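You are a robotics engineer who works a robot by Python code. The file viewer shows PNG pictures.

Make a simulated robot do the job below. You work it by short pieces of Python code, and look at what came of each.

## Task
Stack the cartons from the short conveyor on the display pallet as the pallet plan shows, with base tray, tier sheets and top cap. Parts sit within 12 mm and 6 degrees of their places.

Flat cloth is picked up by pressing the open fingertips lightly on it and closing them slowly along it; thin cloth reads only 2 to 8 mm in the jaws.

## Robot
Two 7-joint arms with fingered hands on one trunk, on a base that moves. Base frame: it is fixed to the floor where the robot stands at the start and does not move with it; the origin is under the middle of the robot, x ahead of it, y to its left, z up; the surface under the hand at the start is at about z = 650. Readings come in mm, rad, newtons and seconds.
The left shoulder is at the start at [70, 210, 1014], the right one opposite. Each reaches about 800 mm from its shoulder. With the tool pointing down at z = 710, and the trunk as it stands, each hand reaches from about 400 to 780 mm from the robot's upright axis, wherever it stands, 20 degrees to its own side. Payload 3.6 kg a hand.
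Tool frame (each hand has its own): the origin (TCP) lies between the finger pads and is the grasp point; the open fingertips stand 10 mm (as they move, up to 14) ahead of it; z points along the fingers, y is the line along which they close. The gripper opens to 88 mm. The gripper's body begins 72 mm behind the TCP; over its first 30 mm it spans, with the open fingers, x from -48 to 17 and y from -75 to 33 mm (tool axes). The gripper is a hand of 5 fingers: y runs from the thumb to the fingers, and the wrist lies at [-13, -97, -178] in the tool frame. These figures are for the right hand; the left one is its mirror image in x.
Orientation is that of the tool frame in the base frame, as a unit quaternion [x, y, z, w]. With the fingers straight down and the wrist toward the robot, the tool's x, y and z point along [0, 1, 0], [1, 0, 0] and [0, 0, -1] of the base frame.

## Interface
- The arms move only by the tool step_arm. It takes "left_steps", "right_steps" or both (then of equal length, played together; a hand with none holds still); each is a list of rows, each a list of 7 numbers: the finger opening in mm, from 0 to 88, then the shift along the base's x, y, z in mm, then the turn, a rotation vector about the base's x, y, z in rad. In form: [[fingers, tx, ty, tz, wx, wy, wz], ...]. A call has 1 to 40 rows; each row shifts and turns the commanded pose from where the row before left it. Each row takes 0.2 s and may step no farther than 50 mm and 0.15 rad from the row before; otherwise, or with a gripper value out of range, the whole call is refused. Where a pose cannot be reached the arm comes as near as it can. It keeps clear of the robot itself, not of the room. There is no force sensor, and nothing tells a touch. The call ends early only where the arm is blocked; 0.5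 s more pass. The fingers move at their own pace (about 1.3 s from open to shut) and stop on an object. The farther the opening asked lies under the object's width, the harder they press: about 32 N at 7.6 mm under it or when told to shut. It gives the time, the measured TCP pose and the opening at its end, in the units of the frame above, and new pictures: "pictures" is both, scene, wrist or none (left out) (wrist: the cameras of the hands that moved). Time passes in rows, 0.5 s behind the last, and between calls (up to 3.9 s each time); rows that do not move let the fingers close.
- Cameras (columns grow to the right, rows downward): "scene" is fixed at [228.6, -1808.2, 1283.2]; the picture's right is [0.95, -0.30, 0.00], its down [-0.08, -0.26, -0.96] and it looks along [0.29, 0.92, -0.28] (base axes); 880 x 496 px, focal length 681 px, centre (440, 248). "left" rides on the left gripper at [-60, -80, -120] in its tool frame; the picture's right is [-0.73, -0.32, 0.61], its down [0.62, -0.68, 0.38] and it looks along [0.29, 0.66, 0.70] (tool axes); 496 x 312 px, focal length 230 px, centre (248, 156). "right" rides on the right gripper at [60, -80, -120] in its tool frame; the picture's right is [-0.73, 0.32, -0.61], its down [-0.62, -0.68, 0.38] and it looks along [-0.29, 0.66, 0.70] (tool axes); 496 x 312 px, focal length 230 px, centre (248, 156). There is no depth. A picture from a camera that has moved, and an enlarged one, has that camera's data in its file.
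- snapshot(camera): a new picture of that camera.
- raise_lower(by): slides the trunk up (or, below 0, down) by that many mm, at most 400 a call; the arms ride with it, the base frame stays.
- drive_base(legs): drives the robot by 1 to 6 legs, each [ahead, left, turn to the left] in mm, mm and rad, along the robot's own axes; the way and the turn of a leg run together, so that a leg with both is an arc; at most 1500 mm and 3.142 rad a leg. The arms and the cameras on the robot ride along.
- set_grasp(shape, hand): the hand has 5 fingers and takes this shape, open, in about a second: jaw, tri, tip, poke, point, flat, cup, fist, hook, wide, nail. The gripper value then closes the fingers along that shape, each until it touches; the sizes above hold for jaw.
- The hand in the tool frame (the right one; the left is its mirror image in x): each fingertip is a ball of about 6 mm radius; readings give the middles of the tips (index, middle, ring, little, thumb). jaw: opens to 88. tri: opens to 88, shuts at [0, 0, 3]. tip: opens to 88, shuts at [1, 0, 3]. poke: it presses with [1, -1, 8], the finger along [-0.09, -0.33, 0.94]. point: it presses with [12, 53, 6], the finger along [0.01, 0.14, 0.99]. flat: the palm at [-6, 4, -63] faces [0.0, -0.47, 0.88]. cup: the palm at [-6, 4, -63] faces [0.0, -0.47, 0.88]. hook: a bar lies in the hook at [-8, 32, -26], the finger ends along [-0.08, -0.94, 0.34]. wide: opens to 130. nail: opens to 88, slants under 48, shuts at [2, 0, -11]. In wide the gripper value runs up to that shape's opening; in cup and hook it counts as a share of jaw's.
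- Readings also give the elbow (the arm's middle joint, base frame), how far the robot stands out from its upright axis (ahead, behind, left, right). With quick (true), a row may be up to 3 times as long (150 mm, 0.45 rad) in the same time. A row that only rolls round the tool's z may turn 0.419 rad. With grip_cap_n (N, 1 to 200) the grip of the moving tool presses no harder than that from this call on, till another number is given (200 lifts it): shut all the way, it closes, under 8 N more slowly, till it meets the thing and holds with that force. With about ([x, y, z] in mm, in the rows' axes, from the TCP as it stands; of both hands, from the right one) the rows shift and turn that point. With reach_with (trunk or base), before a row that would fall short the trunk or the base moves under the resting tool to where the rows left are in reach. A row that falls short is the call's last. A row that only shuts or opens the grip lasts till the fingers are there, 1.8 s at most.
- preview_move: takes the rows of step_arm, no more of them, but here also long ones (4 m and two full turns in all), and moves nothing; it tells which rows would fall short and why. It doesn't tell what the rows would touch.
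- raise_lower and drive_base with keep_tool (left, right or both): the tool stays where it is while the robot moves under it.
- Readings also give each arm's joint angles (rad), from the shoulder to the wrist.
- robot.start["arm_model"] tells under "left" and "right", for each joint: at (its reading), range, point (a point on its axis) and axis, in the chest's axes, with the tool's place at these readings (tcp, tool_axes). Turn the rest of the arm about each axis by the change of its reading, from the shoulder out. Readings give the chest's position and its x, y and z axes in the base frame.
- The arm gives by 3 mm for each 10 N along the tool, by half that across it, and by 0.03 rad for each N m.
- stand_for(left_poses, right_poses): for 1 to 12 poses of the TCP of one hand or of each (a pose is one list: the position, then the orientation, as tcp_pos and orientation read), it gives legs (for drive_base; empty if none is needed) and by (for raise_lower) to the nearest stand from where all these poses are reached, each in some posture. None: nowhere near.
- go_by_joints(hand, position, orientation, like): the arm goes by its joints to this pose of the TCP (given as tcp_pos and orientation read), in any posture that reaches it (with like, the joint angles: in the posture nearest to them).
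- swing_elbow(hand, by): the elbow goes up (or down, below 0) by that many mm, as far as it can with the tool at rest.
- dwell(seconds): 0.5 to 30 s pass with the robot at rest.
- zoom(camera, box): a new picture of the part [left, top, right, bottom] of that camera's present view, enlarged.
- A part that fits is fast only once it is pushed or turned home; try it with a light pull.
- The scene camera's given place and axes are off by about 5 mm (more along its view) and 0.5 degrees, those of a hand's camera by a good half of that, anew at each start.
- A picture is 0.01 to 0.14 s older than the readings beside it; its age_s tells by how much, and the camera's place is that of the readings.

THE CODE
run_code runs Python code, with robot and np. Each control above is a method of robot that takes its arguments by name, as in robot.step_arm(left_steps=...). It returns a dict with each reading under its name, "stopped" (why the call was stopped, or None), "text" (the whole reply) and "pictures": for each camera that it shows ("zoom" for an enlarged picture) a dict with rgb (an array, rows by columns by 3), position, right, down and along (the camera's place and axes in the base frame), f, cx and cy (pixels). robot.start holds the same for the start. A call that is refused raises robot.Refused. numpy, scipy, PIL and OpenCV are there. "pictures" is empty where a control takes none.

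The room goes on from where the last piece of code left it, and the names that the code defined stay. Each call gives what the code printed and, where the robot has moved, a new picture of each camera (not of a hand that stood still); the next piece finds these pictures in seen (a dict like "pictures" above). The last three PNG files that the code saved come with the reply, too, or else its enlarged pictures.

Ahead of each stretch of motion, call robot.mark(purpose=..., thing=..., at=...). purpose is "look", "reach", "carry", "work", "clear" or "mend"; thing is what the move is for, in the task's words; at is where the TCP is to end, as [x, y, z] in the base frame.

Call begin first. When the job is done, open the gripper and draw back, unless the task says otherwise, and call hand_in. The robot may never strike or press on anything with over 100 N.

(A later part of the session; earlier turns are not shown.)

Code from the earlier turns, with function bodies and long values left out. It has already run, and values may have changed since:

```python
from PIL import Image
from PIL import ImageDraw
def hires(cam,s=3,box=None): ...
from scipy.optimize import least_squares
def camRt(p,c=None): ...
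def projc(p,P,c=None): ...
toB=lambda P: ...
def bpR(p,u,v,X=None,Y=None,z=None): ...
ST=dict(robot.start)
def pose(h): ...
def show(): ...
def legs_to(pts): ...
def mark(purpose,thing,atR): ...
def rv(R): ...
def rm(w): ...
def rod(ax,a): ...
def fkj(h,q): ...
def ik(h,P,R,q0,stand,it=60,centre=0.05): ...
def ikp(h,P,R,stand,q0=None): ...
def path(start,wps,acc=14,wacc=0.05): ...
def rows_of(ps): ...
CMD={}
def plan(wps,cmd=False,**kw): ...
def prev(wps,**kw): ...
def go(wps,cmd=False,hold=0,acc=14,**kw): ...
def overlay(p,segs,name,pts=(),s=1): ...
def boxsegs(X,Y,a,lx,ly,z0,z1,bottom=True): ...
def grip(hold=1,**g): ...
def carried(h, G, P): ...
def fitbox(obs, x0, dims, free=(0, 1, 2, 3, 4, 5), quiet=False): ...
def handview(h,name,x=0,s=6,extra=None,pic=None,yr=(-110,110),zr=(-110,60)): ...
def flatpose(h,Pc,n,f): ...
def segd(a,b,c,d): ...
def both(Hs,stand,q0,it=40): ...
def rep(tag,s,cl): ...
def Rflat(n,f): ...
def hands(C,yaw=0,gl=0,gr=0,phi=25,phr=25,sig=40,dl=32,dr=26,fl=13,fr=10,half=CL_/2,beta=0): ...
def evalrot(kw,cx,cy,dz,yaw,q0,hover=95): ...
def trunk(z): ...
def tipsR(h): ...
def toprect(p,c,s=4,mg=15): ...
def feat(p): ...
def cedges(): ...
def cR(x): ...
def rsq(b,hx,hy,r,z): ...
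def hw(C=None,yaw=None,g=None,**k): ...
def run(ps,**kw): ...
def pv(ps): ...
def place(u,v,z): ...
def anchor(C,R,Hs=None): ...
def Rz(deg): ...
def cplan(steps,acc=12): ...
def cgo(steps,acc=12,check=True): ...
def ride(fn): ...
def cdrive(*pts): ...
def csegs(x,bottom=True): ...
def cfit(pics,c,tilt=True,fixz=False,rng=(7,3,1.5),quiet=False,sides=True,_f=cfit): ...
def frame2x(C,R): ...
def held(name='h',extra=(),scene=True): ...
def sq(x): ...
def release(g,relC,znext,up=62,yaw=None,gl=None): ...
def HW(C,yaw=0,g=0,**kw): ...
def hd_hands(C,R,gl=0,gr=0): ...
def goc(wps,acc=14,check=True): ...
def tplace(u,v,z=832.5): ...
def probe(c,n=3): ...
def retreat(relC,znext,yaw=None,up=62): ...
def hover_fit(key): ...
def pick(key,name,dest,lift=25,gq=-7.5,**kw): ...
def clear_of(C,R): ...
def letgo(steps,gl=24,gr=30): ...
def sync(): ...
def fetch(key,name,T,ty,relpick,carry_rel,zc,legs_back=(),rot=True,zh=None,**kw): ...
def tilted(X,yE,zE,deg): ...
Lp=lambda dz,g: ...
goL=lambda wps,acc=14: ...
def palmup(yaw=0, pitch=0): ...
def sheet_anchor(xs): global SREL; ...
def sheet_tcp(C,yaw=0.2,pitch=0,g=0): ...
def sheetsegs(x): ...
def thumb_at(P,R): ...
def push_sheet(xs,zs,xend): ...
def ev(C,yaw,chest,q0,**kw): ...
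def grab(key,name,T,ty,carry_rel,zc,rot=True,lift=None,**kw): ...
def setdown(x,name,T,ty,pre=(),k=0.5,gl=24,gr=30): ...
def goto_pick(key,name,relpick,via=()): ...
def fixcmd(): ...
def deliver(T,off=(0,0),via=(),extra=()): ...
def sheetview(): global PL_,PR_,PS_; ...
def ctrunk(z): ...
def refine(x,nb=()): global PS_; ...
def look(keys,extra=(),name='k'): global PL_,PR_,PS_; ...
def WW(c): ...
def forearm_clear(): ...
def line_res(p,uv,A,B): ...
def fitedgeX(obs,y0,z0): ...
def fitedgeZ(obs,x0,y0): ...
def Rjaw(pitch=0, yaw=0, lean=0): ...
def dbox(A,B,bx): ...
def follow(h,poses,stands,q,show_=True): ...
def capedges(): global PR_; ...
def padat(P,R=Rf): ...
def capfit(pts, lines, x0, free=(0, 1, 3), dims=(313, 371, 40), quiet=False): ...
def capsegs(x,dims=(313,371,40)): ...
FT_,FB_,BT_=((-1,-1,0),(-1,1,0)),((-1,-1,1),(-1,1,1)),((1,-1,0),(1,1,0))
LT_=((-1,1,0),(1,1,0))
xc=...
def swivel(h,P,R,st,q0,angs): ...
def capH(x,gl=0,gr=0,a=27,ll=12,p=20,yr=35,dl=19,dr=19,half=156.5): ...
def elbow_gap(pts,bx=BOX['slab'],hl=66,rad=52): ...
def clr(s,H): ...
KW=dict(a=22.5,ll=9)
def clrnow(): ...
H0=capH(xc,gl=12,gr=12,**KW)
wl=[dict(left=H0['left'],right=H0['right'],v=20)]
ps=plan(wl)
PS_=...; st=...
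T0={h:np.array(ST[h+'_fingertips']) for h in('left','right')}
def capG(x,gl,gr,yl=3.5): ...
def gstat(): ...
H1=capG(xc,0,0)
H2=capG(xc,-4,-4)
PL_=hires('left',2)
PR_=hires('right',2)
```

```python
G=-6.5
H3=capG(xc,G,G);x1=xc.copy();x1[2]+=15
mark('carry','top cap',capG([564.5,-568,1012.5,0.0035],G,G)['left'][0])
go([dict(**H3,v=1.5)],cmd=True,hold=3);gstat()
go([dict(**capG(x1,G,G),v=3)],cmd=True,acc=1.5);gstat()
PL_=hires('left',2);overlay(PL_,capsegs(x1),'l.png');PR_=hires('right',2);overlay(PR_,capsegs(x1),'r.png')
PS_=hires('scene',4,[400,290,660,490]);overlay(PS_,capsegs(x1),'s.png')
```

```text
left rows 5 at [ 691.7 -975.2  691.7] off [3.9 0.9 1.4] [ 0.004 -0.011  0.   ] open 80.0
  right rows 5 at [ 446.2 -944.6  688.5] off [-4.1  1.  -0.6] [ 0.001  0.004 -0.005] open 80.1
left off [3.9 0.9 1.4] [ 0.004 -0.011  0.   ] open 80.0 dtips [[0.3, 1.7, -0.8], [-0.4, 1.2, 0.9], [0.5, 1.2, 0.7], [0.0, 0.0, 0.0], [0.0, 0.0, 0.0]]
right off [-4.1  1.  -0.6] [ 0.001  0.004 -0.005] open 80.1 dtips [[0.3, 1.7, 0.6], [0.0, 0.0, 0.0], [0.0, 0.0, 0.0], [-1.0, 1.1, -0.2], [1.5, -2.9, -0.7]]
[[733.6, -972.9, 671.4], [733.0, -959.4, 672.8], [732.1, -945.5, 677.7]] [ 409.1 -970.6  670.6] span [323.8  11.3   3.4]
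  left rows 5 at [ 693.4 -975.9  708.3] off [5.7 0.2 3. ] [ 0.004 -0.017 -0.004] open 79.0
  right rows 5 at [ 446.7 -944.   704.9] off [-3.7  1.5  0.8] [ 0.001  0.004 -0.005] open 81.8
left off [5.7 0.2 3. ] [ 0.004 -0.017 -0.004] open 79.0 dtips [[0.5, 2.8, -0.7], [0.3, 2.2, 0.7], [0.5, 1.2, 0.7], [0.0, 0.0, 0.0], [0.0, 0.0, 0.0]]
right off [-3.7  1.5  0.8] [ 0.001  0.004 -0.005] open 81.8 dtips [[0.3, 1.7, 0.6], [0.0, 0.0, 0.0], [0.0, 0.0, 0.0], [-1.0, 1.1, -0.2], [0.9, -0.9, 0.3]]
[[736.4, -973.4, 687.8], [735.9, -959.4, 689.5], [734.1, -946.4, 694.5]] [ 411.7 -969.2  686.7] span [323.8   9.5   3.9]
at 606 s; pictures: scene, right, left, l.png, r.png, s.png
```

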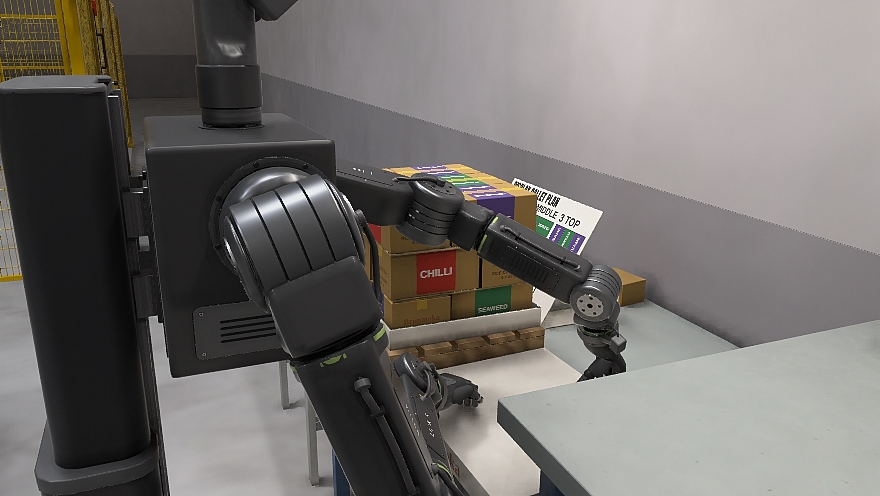

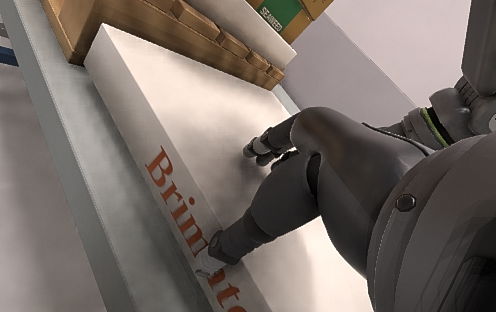

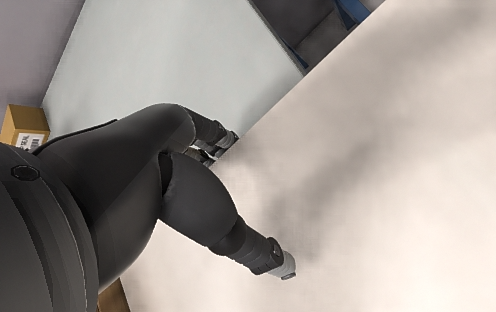

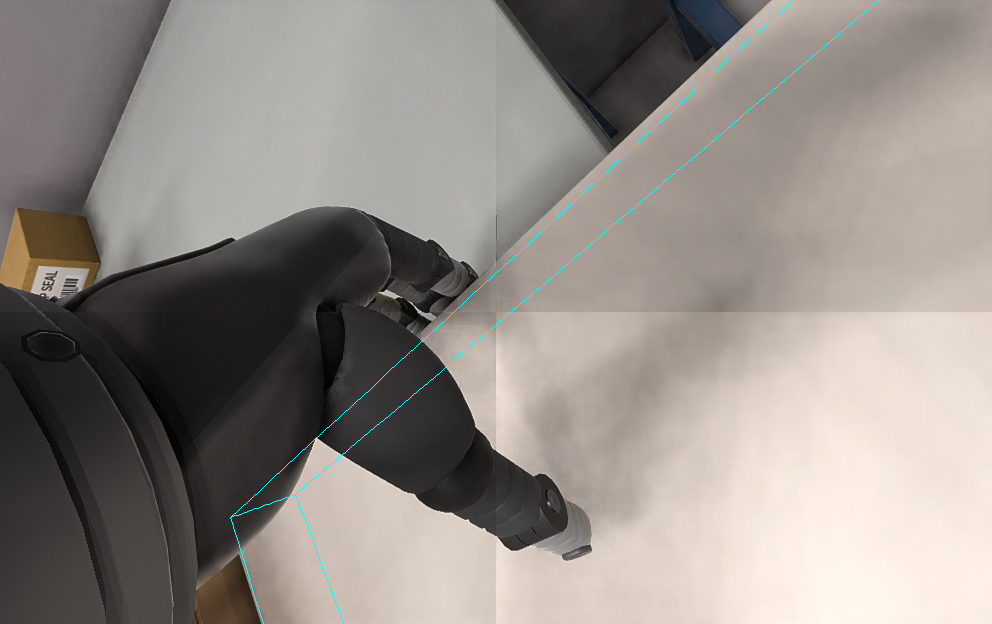

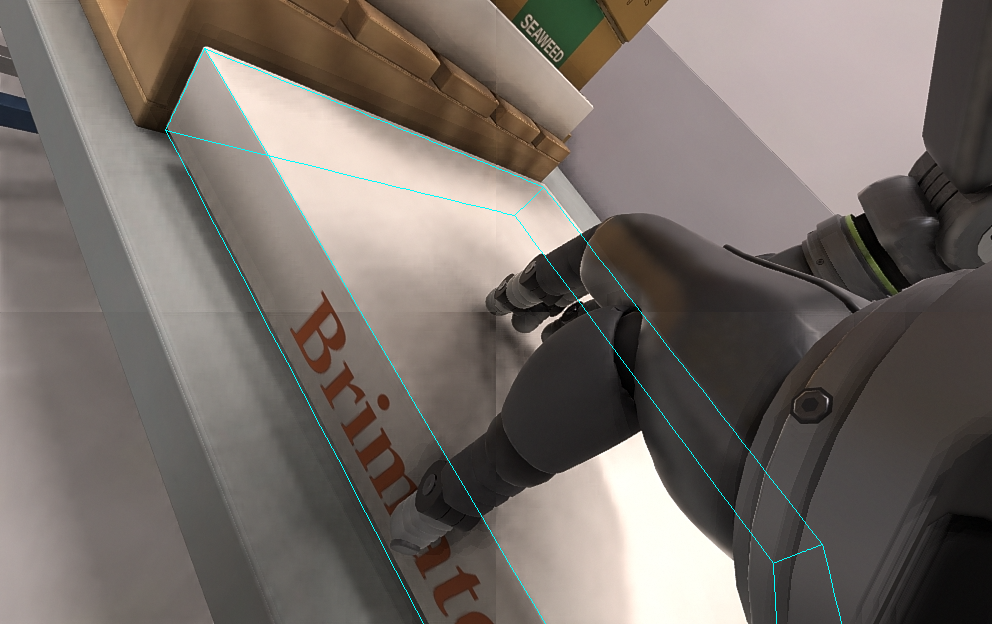

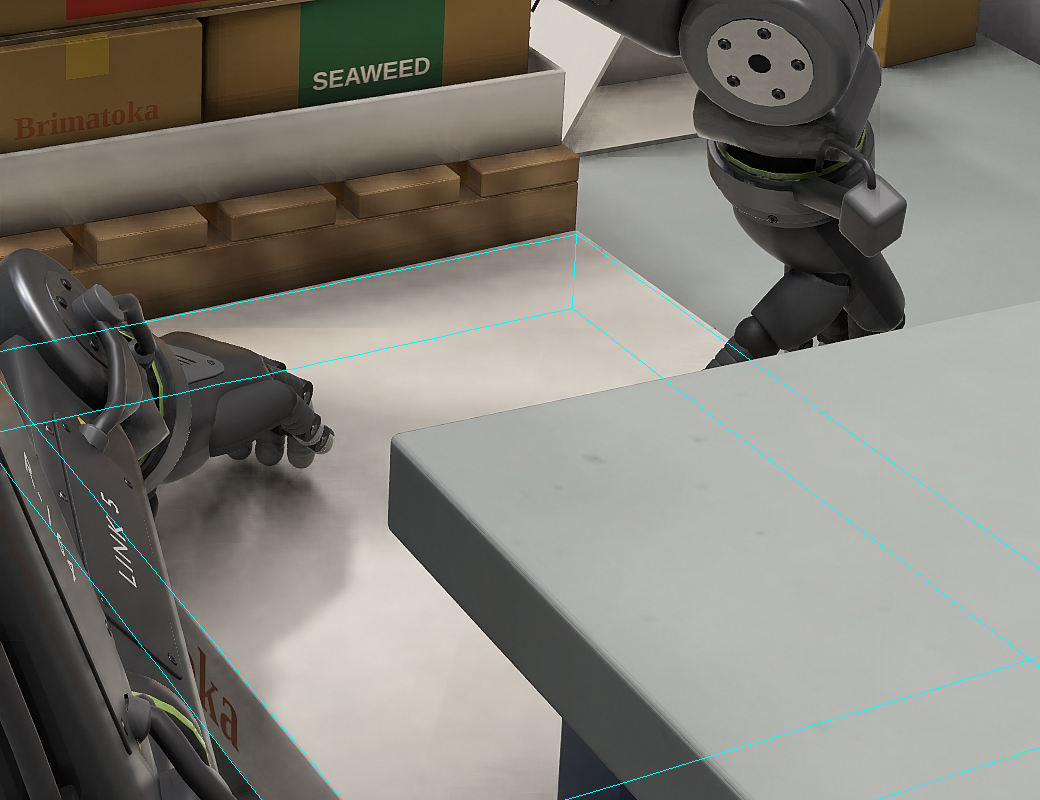

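```python
z0=np.mean([pose(h)[0][2] for h in CMD]);ctrunk(ST['chest position'][2]+86);dz=np.mean([pose(h)[0][2] for h in CMD])-z0;print(dz)
x2=x1.copy();x2[2]+=dz+1;x2[0]+=1.5;gstat();show()
PL_=hires('left',2);overlay(PL_,capsegs(x2),'l.png');PR_=hires('right',2);overlay(PR_,capsegs(x2),'r.png')
PS_=hires('scene',4,[360,260,660,490]);overlay(PS_,capsegs(x2),'s.png')
```

```text
chest 1202.7 None
84.69999999999993
left off [5.  0.8 3.3] [ 0.004 -0.017 -0.004] open 79.1 dtips [[-0.1, 1.9, -0.4], [0.9, 0.1, 0.9], [0.6, 1.3, 0.4], [0.0, 0.0, 0.0], [0.0, 0.0, 0.0]]
right off [-5.   1.2  0.5] [ 0.003  0.008 -0.006] open 80.3 dtips [[0.3, 1.7, 0.6], [0.0, 0.0, 0.0], [0.0, 0.0, 0.0], [-1.0, 1.1, -0.2], [0.2, -2.1, -0.1]]
[[734.9, -973.6, 772.8], [733.2, -958.6, 775.2], [733.6, -945.7, 779.8]] [ 409.7 -970.8  771.1] span [324.2  11.6   4.8]
t 607.2 base [   84.1 -1066.4] 0.01 chest z 1202.7 stopped None
  left [ 692.8 -975.3  793.3] y [ 0.921  0.145 -0.362] z [-0.379  0.113 -0.919] open 79.1 elb [ 448. -840. 1113.] q [ 1.3   0.13 -1.85  0.82  1.23 -1.11  0.95]
  right [ 445.3 -944.4  789.3] y [0.757 0.559 0.338] z [ 0.267  0.207 -0.941] open 80.3 elb [  253. -1327.   917.] q [ 0.3   0.27 -1.3   1.88 -0.35 -0.97  0.9 ]
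at 607 s; pictures: scene, right, left, l.png, r.png, s.png
```

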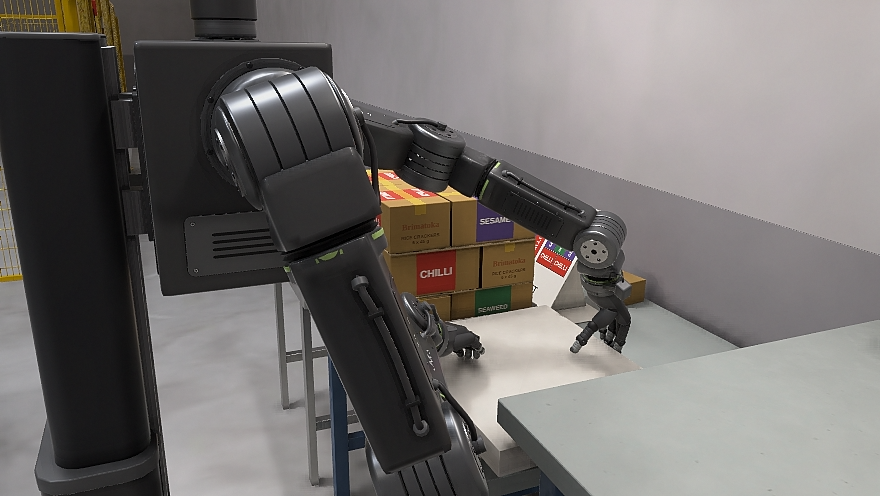

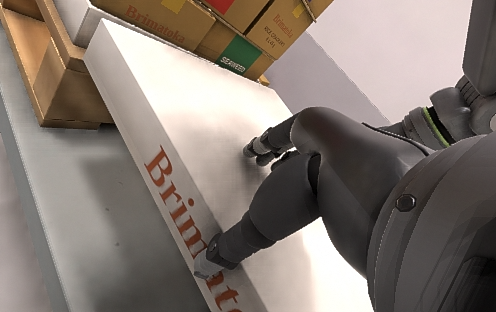

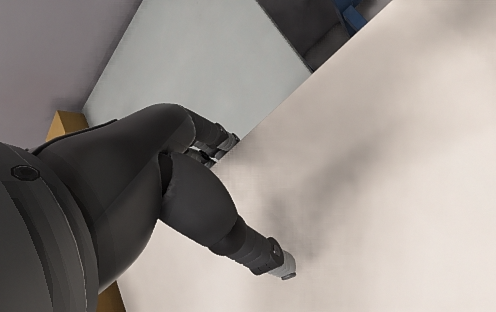

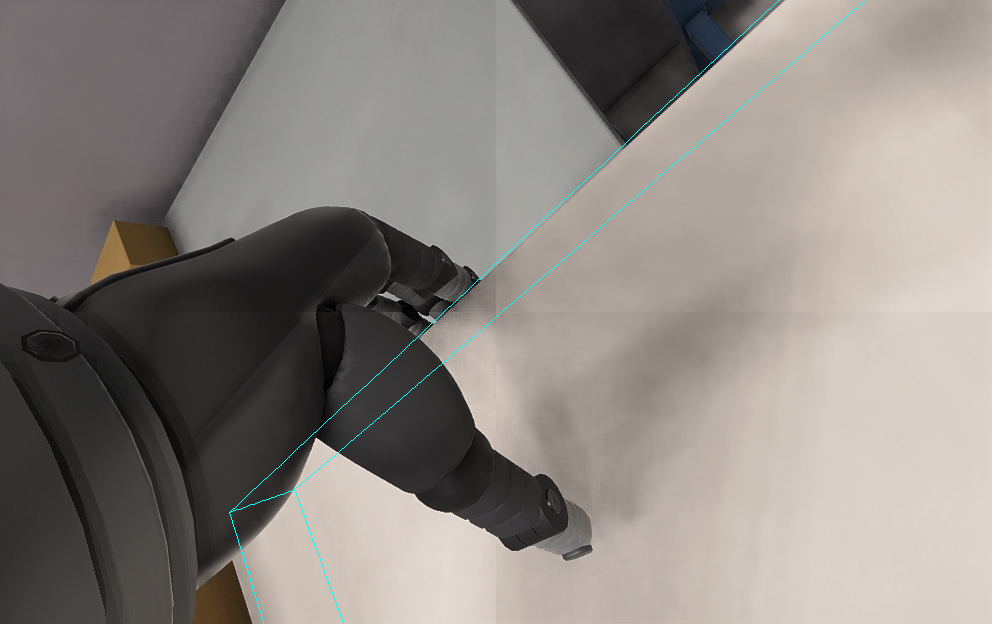

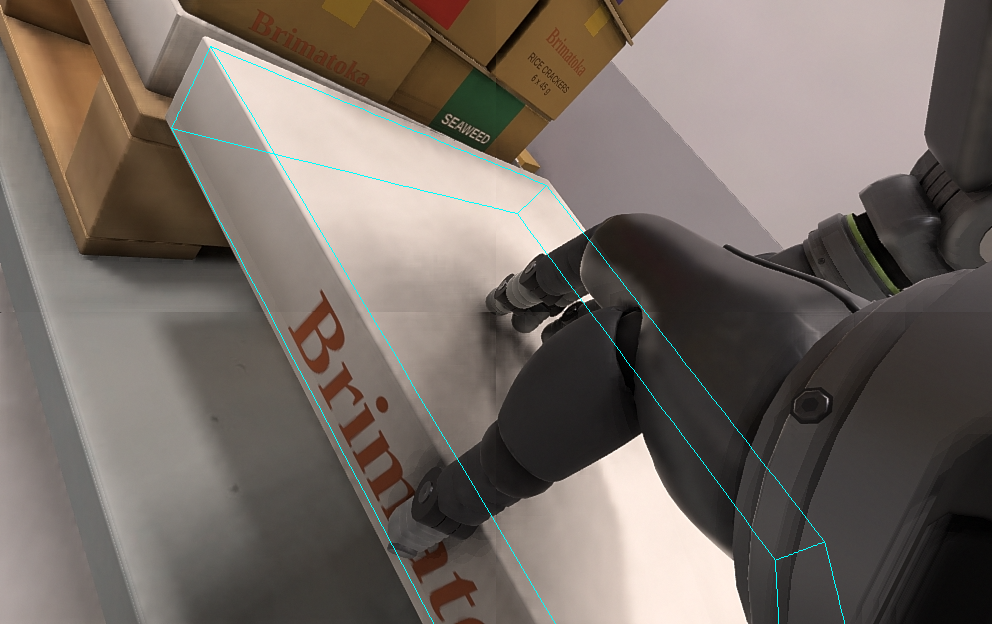

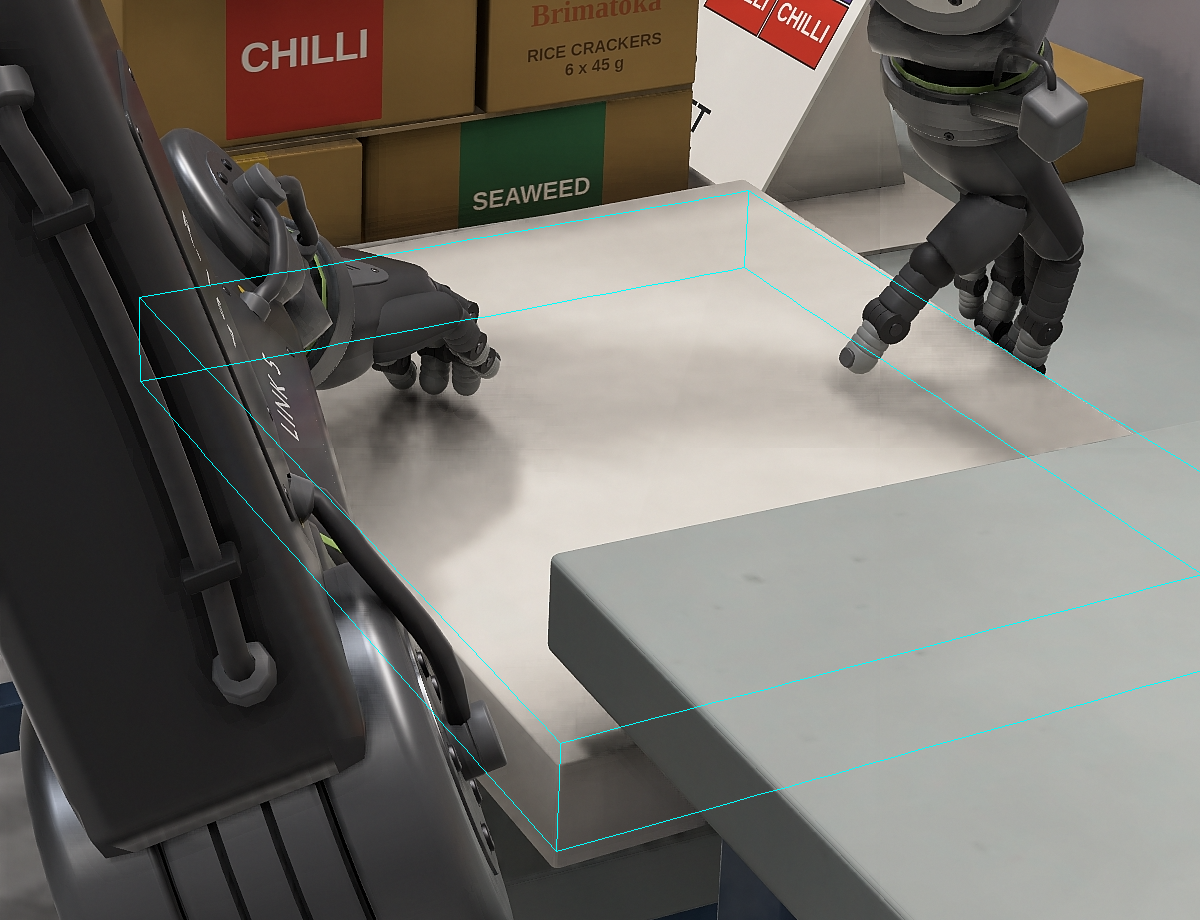

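```python
def crops(items,name,w=40,s=8):
    im=Image.new('RGB',(2*w*s//2*min(len(items),4),2*w*s//2*((len(items)+3)//4)))
    for i,(p,(u,v)) in enumerate(items):
        c=Image.fromarray(p['rgb']).crop((u-w//2,v-w//2,u+w//2,v+w//2)).resize((w*s,w*s),Image.BICUBIC);d=ImageDraw.Draw(c)
        m=w*s//2;d.line([m-8,m,m+8,m],fill='red');d.line([m,m-8,m,m+8],fill='red');d.text((4,4),'%s %d,%d'%(p['cam'],u,v),fill='yellow')
        im.paste(c,((i%4)*w*s,(i//4)*w*s))
    im.save(name)
crops([(PS_,(744,180)),(PS_,(560,764)),(PS_,(556,868)),(PS_,(553,554)),(PR_,(205,37)),(PR_,(166,117)),(PR_,(545,179)),(PS_,(549,646))],'c.png')
```

```text
at 607 s; pictures: c.png
```

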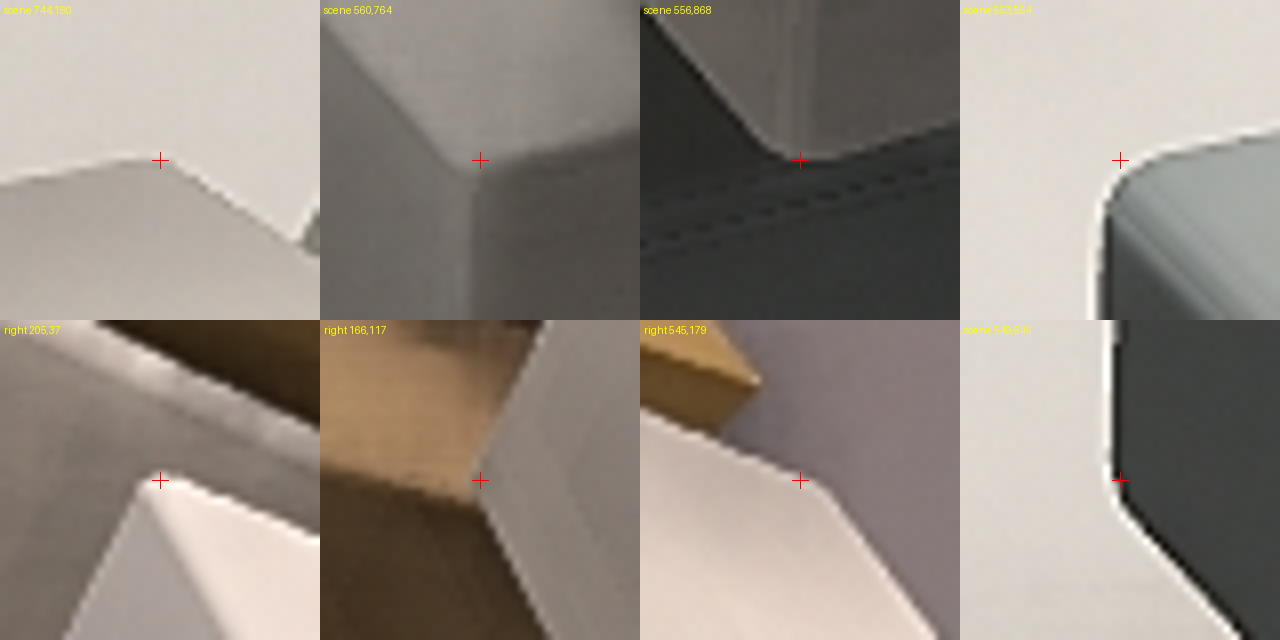

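```python
pts=[(PS_,(1,1,0),(744.5,179)),(PS_,(-1,-1,0),(558.7,766)),(PS_,(-1,-1,1),(555,869.5)),(PR_,(-1,1,0),(203.7,35.2)),(PR_,(-1,1,1),(164.5,117.3)),(PR_,(1,1,0),(547,179.3))]
x3=capfit(pts,[],x2,free=range(6))
from scipy.ndimage import map_coordinates,gaussian_filter
RT_=((-1,-1,0),(1,-1,0));RB_=((-1,-1,1),(1,-1,1))
def capauto(spec,x0,rngs=(6,3,2),free=range(6),thr=4):
    # spec: (pic,edge,t0,t1)
    x=np.array(x0,float);dims=(313,371,40);P=lambda x,c:x[:3]+cR(x)@np.array([c[0]*dims[0]/2,c[1]*dims[1]/2,-c[2]*dims[2]]);free=list(free)
    G={id(p):gaussian_filter(p['rgb'].astype(float),(0.8,0.8,0)) for p,*_ in spec}
    for rg in rngs:
        obs=[]
        for p,(a,b),t0,t1 in spec:
            im=G[id(p)];A,B=toB(P(x,a)),toB(P(x,b));Rc,tc=camRt(p)
            for t in np.linspace(t0,t1,14):
                Q=A+t*(B-A);dep=(Q-tc)@Rc[:,2]
                if dep<30: continue
                u=projc(p,Q);d=projc(p,Q+(B-A)*1e-3)-u;d/=np.linalg.norm(d);n=np.array([-d[1],d[0]])
                r=max(rg*p['f']/dep,2.5);s=np.arange(-r,r+.01,.25)
                U=u+s[:,None,None]*n+np.linspace(-4,4,5)[None,:,None]*d
                if U.min()<2 or U[...,0].max()>im.shape[1]-2 or U[...,1].max()>im.shape[0]-2: continue
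                v=np.stack([map_coordinates(im[...,c],[U[...,1]-.5,U[...,0]-.5],order=1).mean(1) for c in range(3)],1)
                g=np.linalg.norm(np.gradient(v,.25,axis=0),axis=1);i=g.argmax()
                if g[i]<thr or i in(0,len(s)-1): continue
                obs.append((p,a,b,t,u+s[i]*n,n,dep/p['f']))
        def res(y):
            z=x.copy();z[free]=y
            return np.array([(projc(p,toB(P(z,a)+t*(P(z,b)-P(z,a))))-uv)@n*k for p,a,b,t,uv,n,k in obs])
        s=least_squares(res,x[free],loss='soft_l1',f_scale=0.5,x_scale='jac');x[free]=s.x
    r=res(s.x);out={}
    for o,e in zip(obs,r): out.setdefault((o[0]['cam'],o[1],o[2]),[]).append(e)
    print('cap',x[:3].round(1),np.degrees(x[3:]).round(2),[(k[0][0],len(v),round(float(np.median(v)),1)) for k,v in out.items()])
    return x
FLV=((-1,1,0),(-1,1,1));FRV=((-1,-1,0),(-1,-1,1))
spec=[(PS_,LT_,.45,.97),(PS_,BT_,.72,.97),(PS_,BT_,.25,.38),(PS_,FT_,.02,.12),(PS_,FB_,.02,.12),(PS_,RB_,.02,.2),(PS_,FRV,.1,.9),(PR_,LT_,.03,.95),(PR_,FT_,.62,.97),(PR_,FB_,.6,.97),(PR_,FLV,.1,.9),(PR_,BT_,.85,.98),(PL_,BT_,.05,.45)]
x3=capauto(spec,x3)
print('slab corner',bpR(PS_,551,555.5,z=851).round(1),bpR(PS_,548,649,z=817).round(1),'edge far',bpR(PS_,1130,435,z=851).round(1))
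overlay(PS_,capsegs(x3),'s.png');overlay(PR_,capsegs(x3),'r.png')
```

```text
cap [ 572.1 -963.7  789.9] [ 2.36  1.75 -0.34] res [-1.6  0.6 -0.1 -0.4 -0.7  0.4  0.8  0.1  0.5  0.5  0.4 -0.5]
cap [ 573.2 -961.3  789.3] [ 2.46  1.71 -0.82] [('s', 13, -0.3), ('s', 28, -0.5), ('s', 14, 0.4), ('s', 14, 0.0), ('s', 13, -0.1), ('s', 13, 0.1), ('r', 12, -0.0), ('r', 14, -0.0), ('r', 14, -0.3), ('r', 14, -0.5), ('r', 14, 0.5), ('l', 11, 0.1)]
slab corner [  424.5 -1143.    851. ] [  425.2 -1142.1   817. ] edge far [  648.4 -1143.4   851. ]
at 607 s; pictures: s.png, r.png
```

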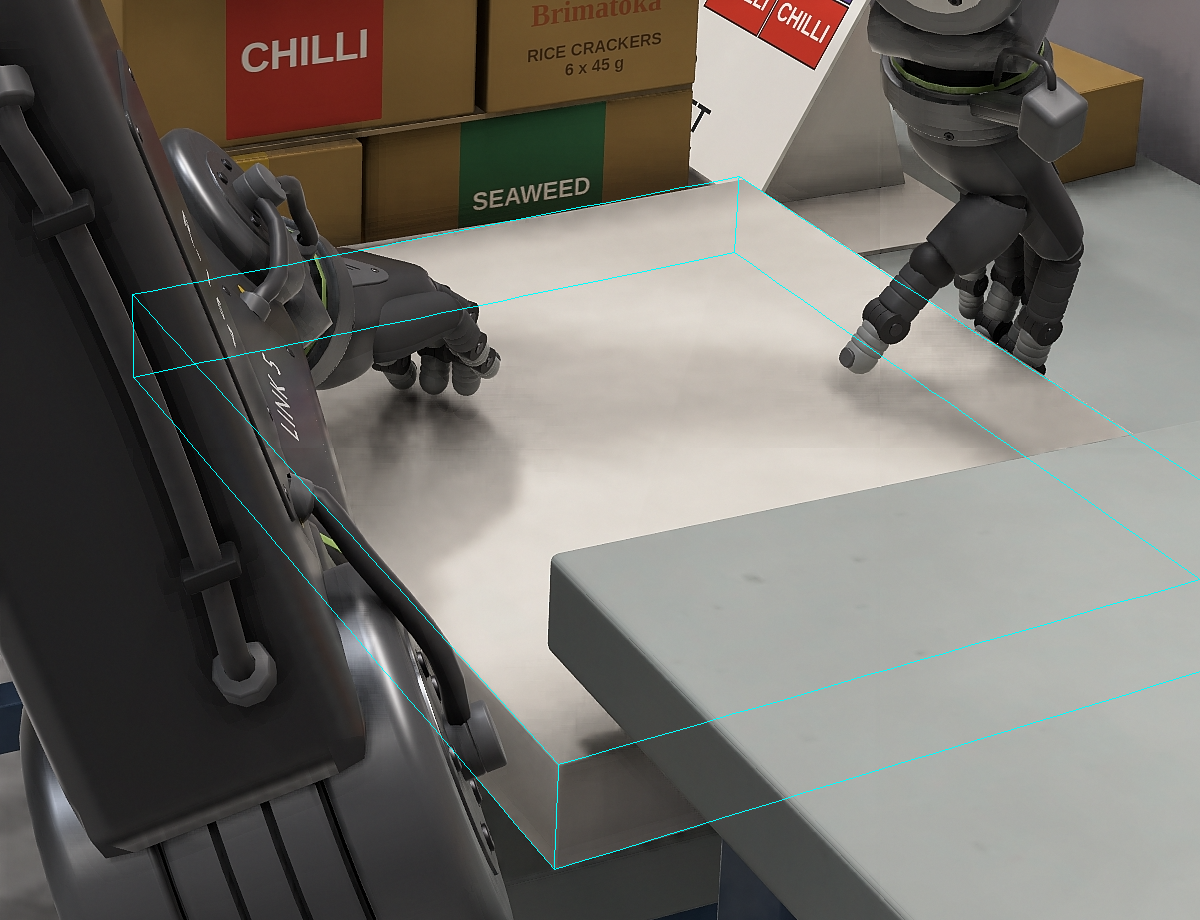

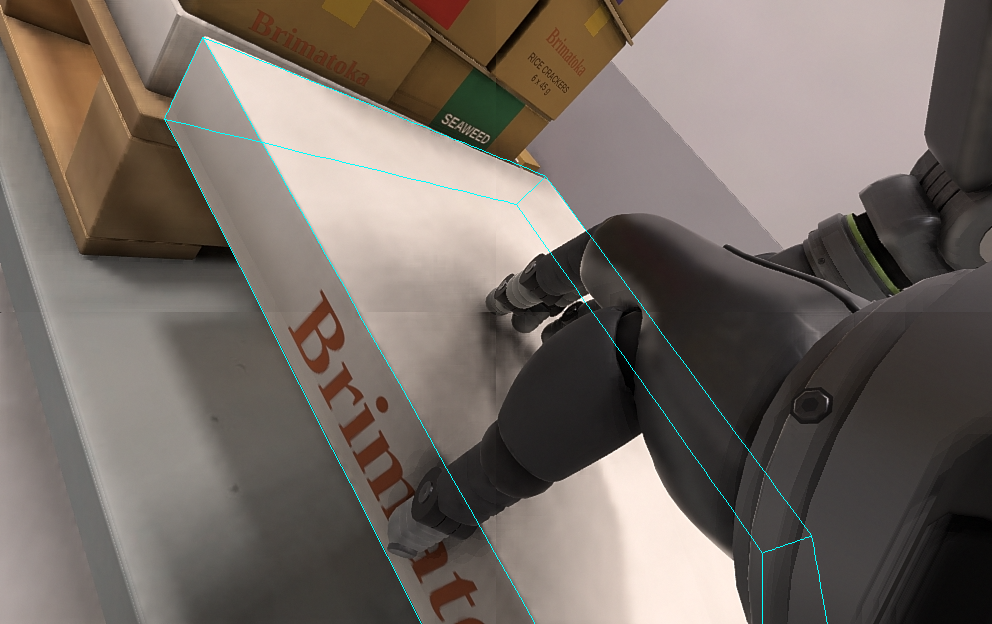

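```python
x3=np.array([572.4,-963.2,789.8,np.radians(2.36),np.radians(1.73),np.radians(-0.45)])
def rigid(xa,xb):
    Q=cR(xb)@cR(xa).T
    return {h:(xb[:3]+Q@(CMD[h][0]-xa[:3]),Q@CMD[h][1],80) for h in CMD}
x4=np.array([569,-947.5,800,np.radians(0.2),0,0])
go([dict(**rigid(x3,x4),v=5)],cmd=True,acc=2);gstat()
PL_=hires('left',2);PR_=hires('right',2);PS_=hires('scene',4,[360,260,660,490])
x4m=capauto(spec[1:],x4,rngs=(5,3,2))
overlay(PS_,capsegs(x4m),'s.png');overlay(PR_,capsegs(x4m),'r.png');overlay(PL_,capsegs(x4m),'l.png')
```

```text
left rows 6 at [ 687.5 -964.9  802.7] off [ 3.7 -0.2  3. ] [ 0.005 -0.014 -0.   ] open 77.6
  right rows 6 at [ 444.  -924.5  800.1] off [-3.7  0.8  0.6] [ 0.003  0.014 -0.007] open 78.8
left off [ 3.7 -0.2  3. ] [ 0.005 -0.014 -0.   ] open 77.6 dtips [[-0.1, 1.9, -0.4], [0.4, 0.4, 0.1], [-1.0, 0.2, 0.4], [0.0, 0.0, 0.0], [0.0, 0.0, 0.0]]
right off [-3.7  0.8  0.6] [ 0.003  0.014 -0.007] open 78.8 dtips [[0.3, 1.7, 0.6], [0.0, 0.0, 0.0], [0.0, 0.0, 0.0], [-1.0, 1.1, -0.2], [-0.3, -3.3, -1.1]]
[[729.4, -965.2, 781.6], [728.8, -950.6, 784.2], [728.2, -938.8, 788.1]] [ 406.2 -951.3  783.9] span [322.6  -0.2   0.8]
cap [ 573.3 -932.1  791. ] [ 0.99  0.91 -0.51] [('s', 27, 0.1), ('s', 14, 0.5), ('s', 11, -0.4), ('s', 8, -0.3), ('r', 4, 1.9), ('r', 2, -0.2), ('r', 3, -0.6), ('r', 12, 0.1), ('r', 13, -0.3), ('l', 13, -0.4)]
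at 609 s; pictures: scene, right, left, s.png, r.png, l.png
```

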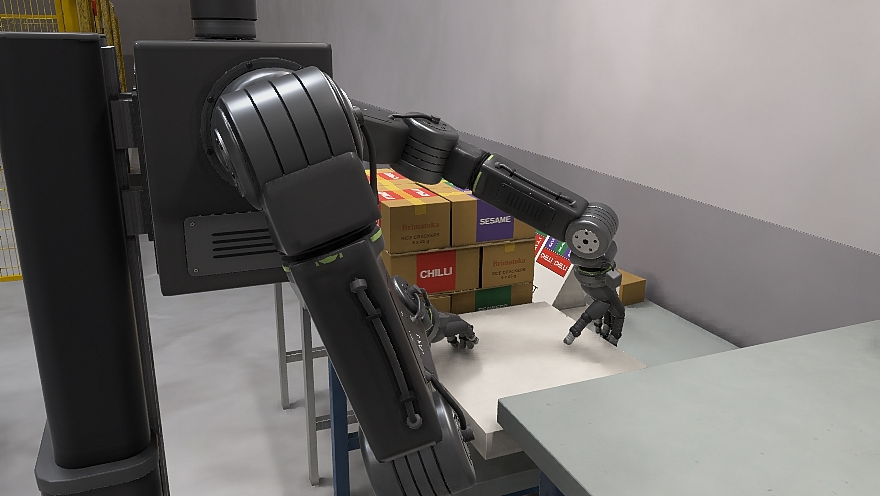

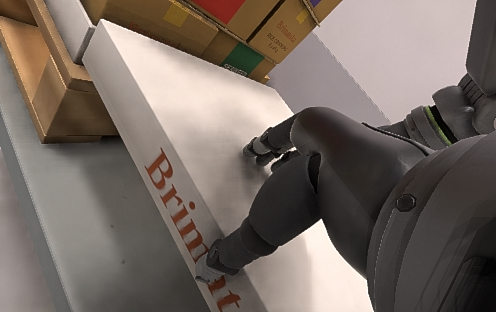

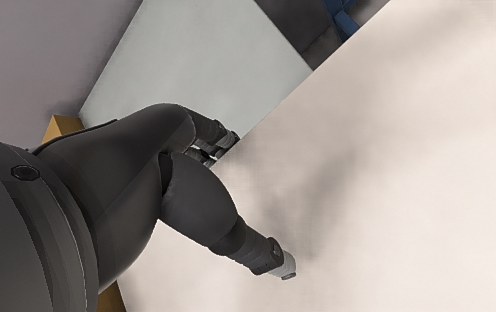

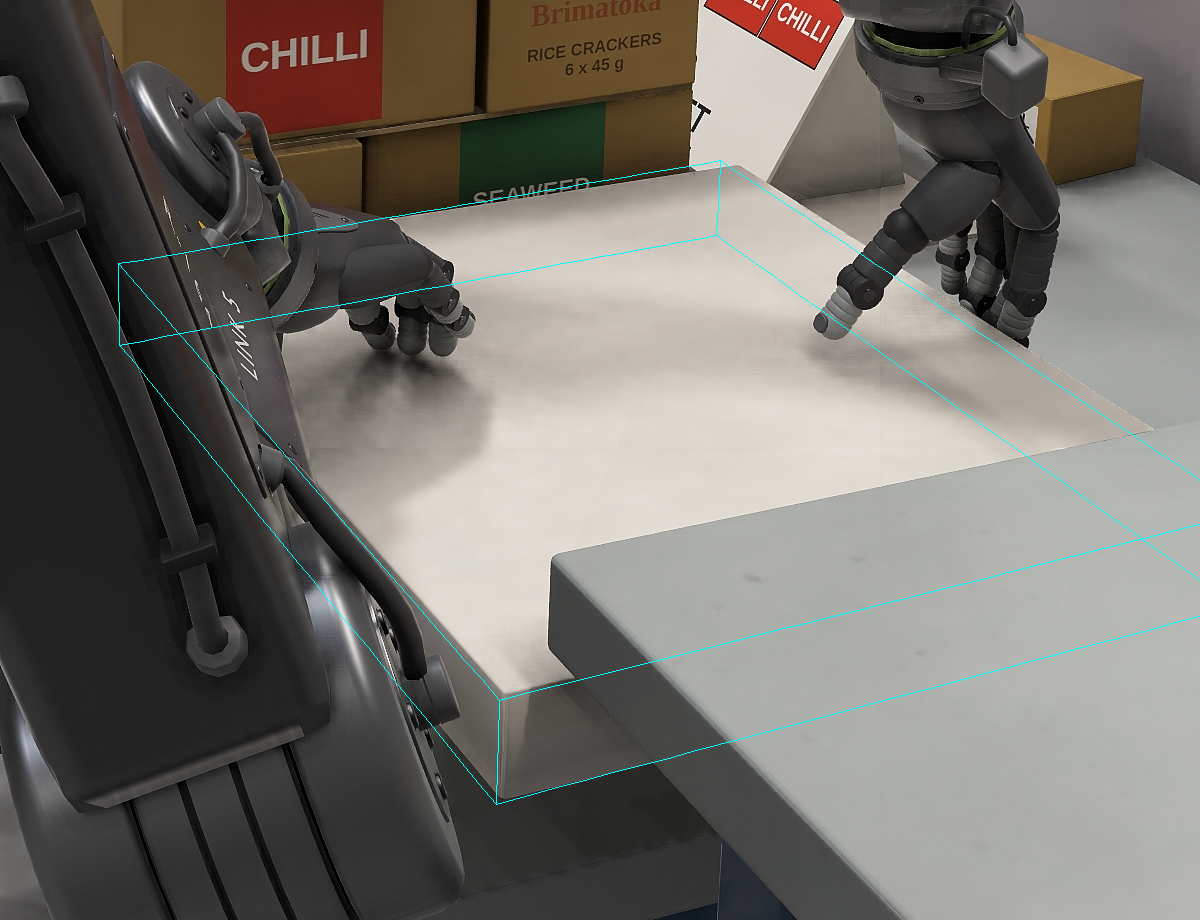

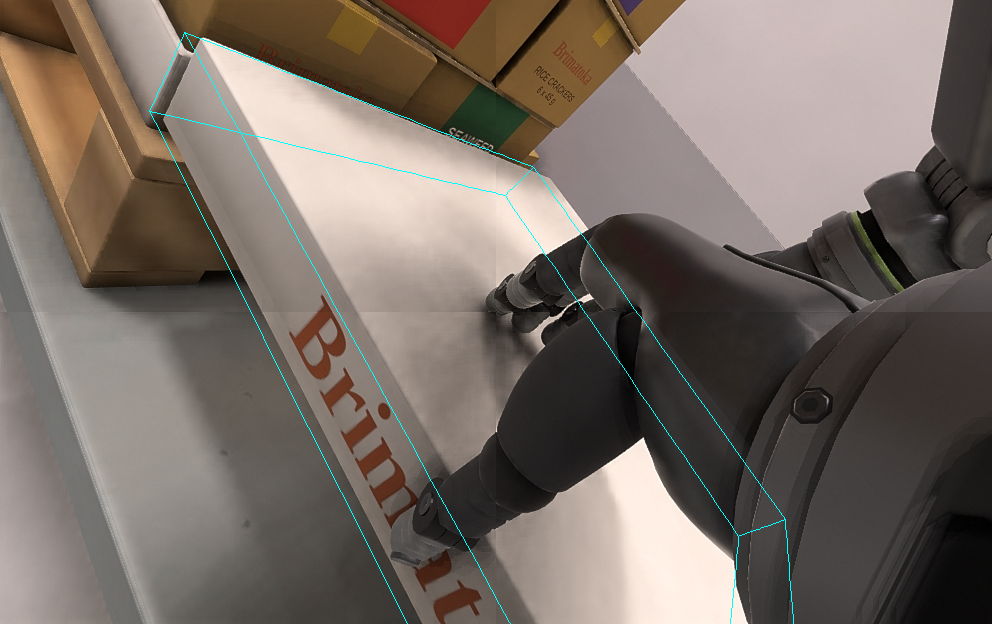

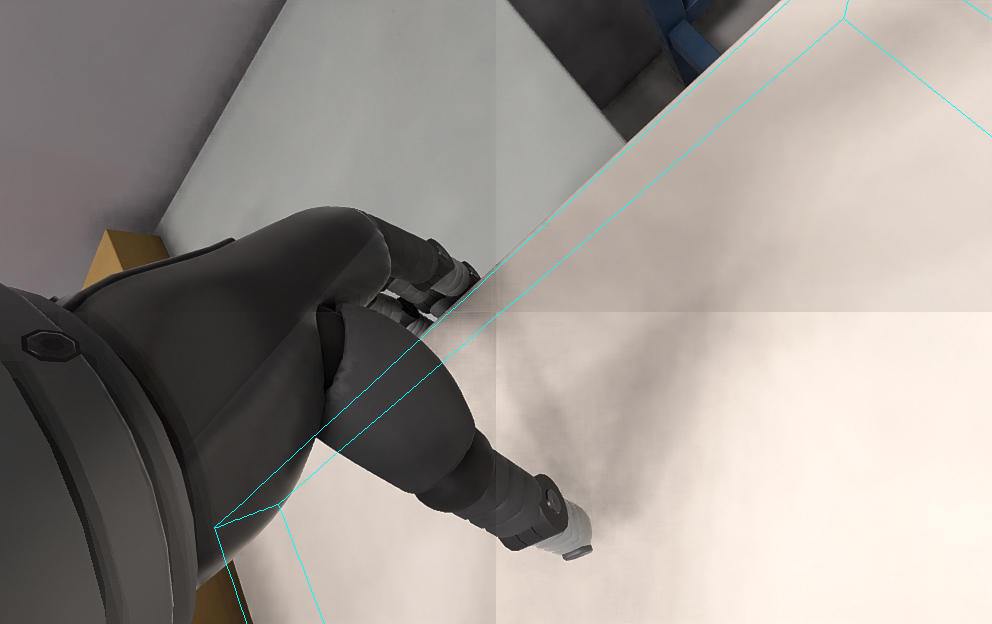

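```python
crops([(PS_,(738,165)),(PS_,(504,694)),(PS_,(502,797)),(PR_,(203,37)),(PR_,(164,116)),(PR_,(548,175)),(PR_,(185,55)),(PR_,(158,122))],'c.png')
pts=[(PS_,(1,1,0),(738,165)),(PS_,(-1,-1,0),(504,694)),(PS_,(-1,-1,1),(502,797)),(PR_,(-1,1,0),(203,37)),(PR_,(-1,1,1),(164,116)),(PR_,(1,1,0),(548,175))]
x4m=capfit(pts,[],x4,free=range(6))
```

```text
cap [ 570.5 -946.1  799.5] [ 0.36  0.38 -0.05] res [-0.4 -1.5  0.2 -0.6 -0.5  0.7  0.2 -0.6  0.3  0.8 -0.8  1.1]
at 609 s; pictures: c.png
```

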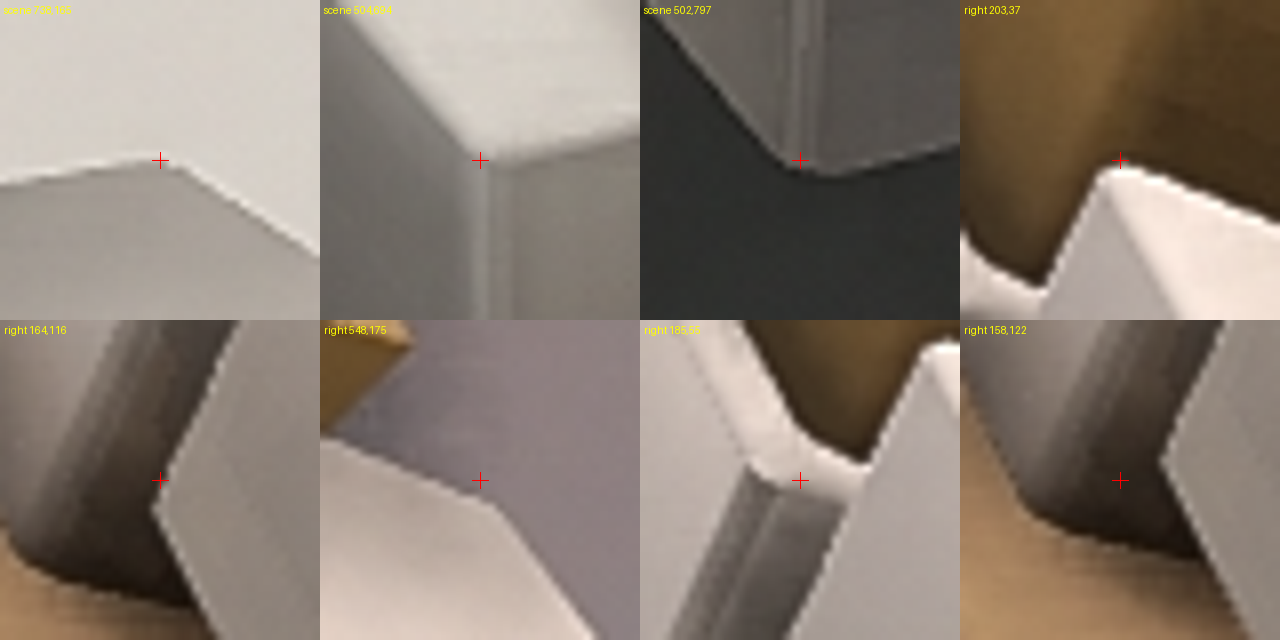

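```python
pts=[(PS_,(1,1,0),(739,164.3)),(PS_,(-1,-1,0),(504.7,695)),(PS_,(-1,-1,1),(502.5,800)),(PR_,(-1,1,0),(201.3,36.3)),(PR_,(-1,1,1),(162.8,119.5)),(PR_,(1,1,0),(549.6,177.7))]
x4m=capfit(pts,[],x4,free=range(6))
P_=lambda x,c:x[:3]+cR(x)@np.array([c[0]*156.5,c[1]*185.5,-c[2]*40])
for c in[(-1,1,0),(1,1,0),(-1,1,1),(1,1,1),(-1,-1,0),(1,-1,0),(-1,-1,1)]: print(c,P_(x4m,c).round(1))
print('tray corner bottom',bpR(PR_,147,127,z=744).round(1),'top',bpR(PR_,181,55.5,z=790).round(1))
# shadows on the cap, slab side seen in left cam?
overlay(PS_,capsegs(x4m),'s.png')
```

```text
cap [ 568.1 -950.3  801.4] [0.42 0.28 0.08] res [-0.9 -0.6  0.1 -0.5 -0.6  0.5  0.7  0.1  0.1  0.3 -0.3  0.3]
(-1, 1, 0) [ 410.3 -766.   802.5]
(1, 1, 0) [ 723.3 -763.7  802.1]
(-1, 1, 1) [ 410.2 -765.8  762.5]
(1, 1, 1) [ 723.2 -763.5  762.1]
(-1, -1, 0) [  413.  -1137.    800.7]
(1, -1, 0) [  726.  -1134.7   800.2]
(-1, -1, 1) [  413.  -1136.8   760.7]
tray corner bottom [ 415.4 -748.5  744. ] top [ 408.7 -761.9  790. ]
at 609 s; pictures: s.png
```

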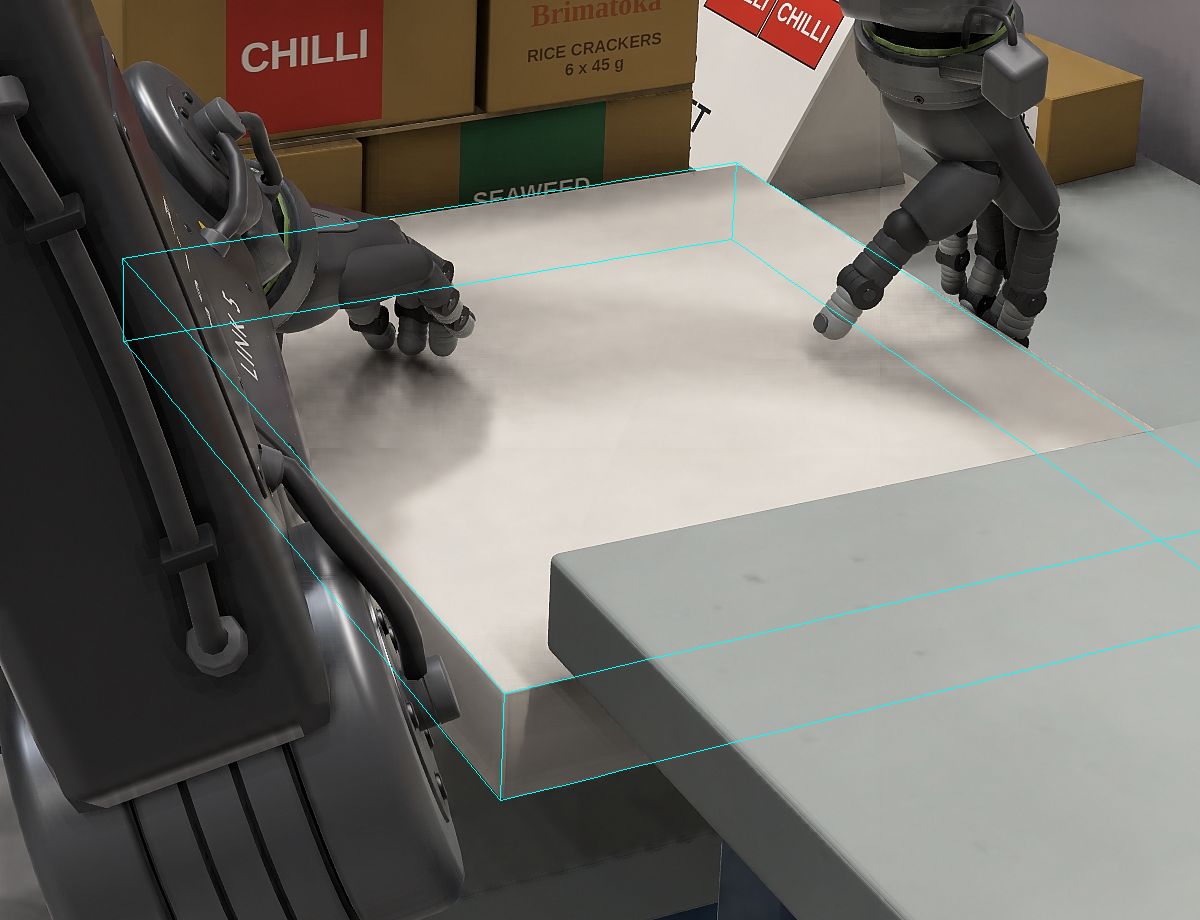

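```python
x4m=np.array([567.7,-951,801.4,np.radians(0.35),np.radians(0.3),0]);x5=np.array([566.5,-944.8,810,np.radians(0.15),0,0])
go([dict(**rigid(x4m,x5),v=4)],cmd=True,acc=2);gstat()
PR_=hires('right',2);PS_=hires('scene',4,[360,260,660,490])
overlay(PS_,capsegs(x5),'s.png');overlay(PR_,capsegs(x5),'r.png')
```

```text
left rows 3 at [ 684.5 -959.1  810.4] off [ 1.9 -0.2  2. ] [ 0.001 -0.014  0.004] open 78.4
  right rows 3 at [ 442.2 -918.1  808.5] off [-4.3  0.6  0.6] [ 0.004  0.007 -0.004] open 84.8
left off [ 1.9 -0.2  2. ] [ 0.001 -0.014  0.004] open 78.4 dtips [[1.2, -0.3, 0.2], [0.0, -2.1, 0.9], [0.2, -0.7, 0.5], [0.0, 0.0, 0.0], [0.0, 0.0, 0.0]]
right off [-4.3  0.6  0.6] [ 0.004  0.007 -0.004] open 84.8 dtips [[0.3, 1.7, 0.6], [0.0, 0.0, 0.0], [0.0, 0.0, 0.0], [-1.0, 1.1, -0.2], [-1.5, -10.2, -3.8]]
[[724.1, -958.4, 789.8], [723.2, -945.5, 792.0], [724.3, -932.0, 795.9]] [ 399.1 -950.2  792.5] span [324.7   4.8   0.1]
at 611 s; pictures: scene, right, left, s.png, r.png
```

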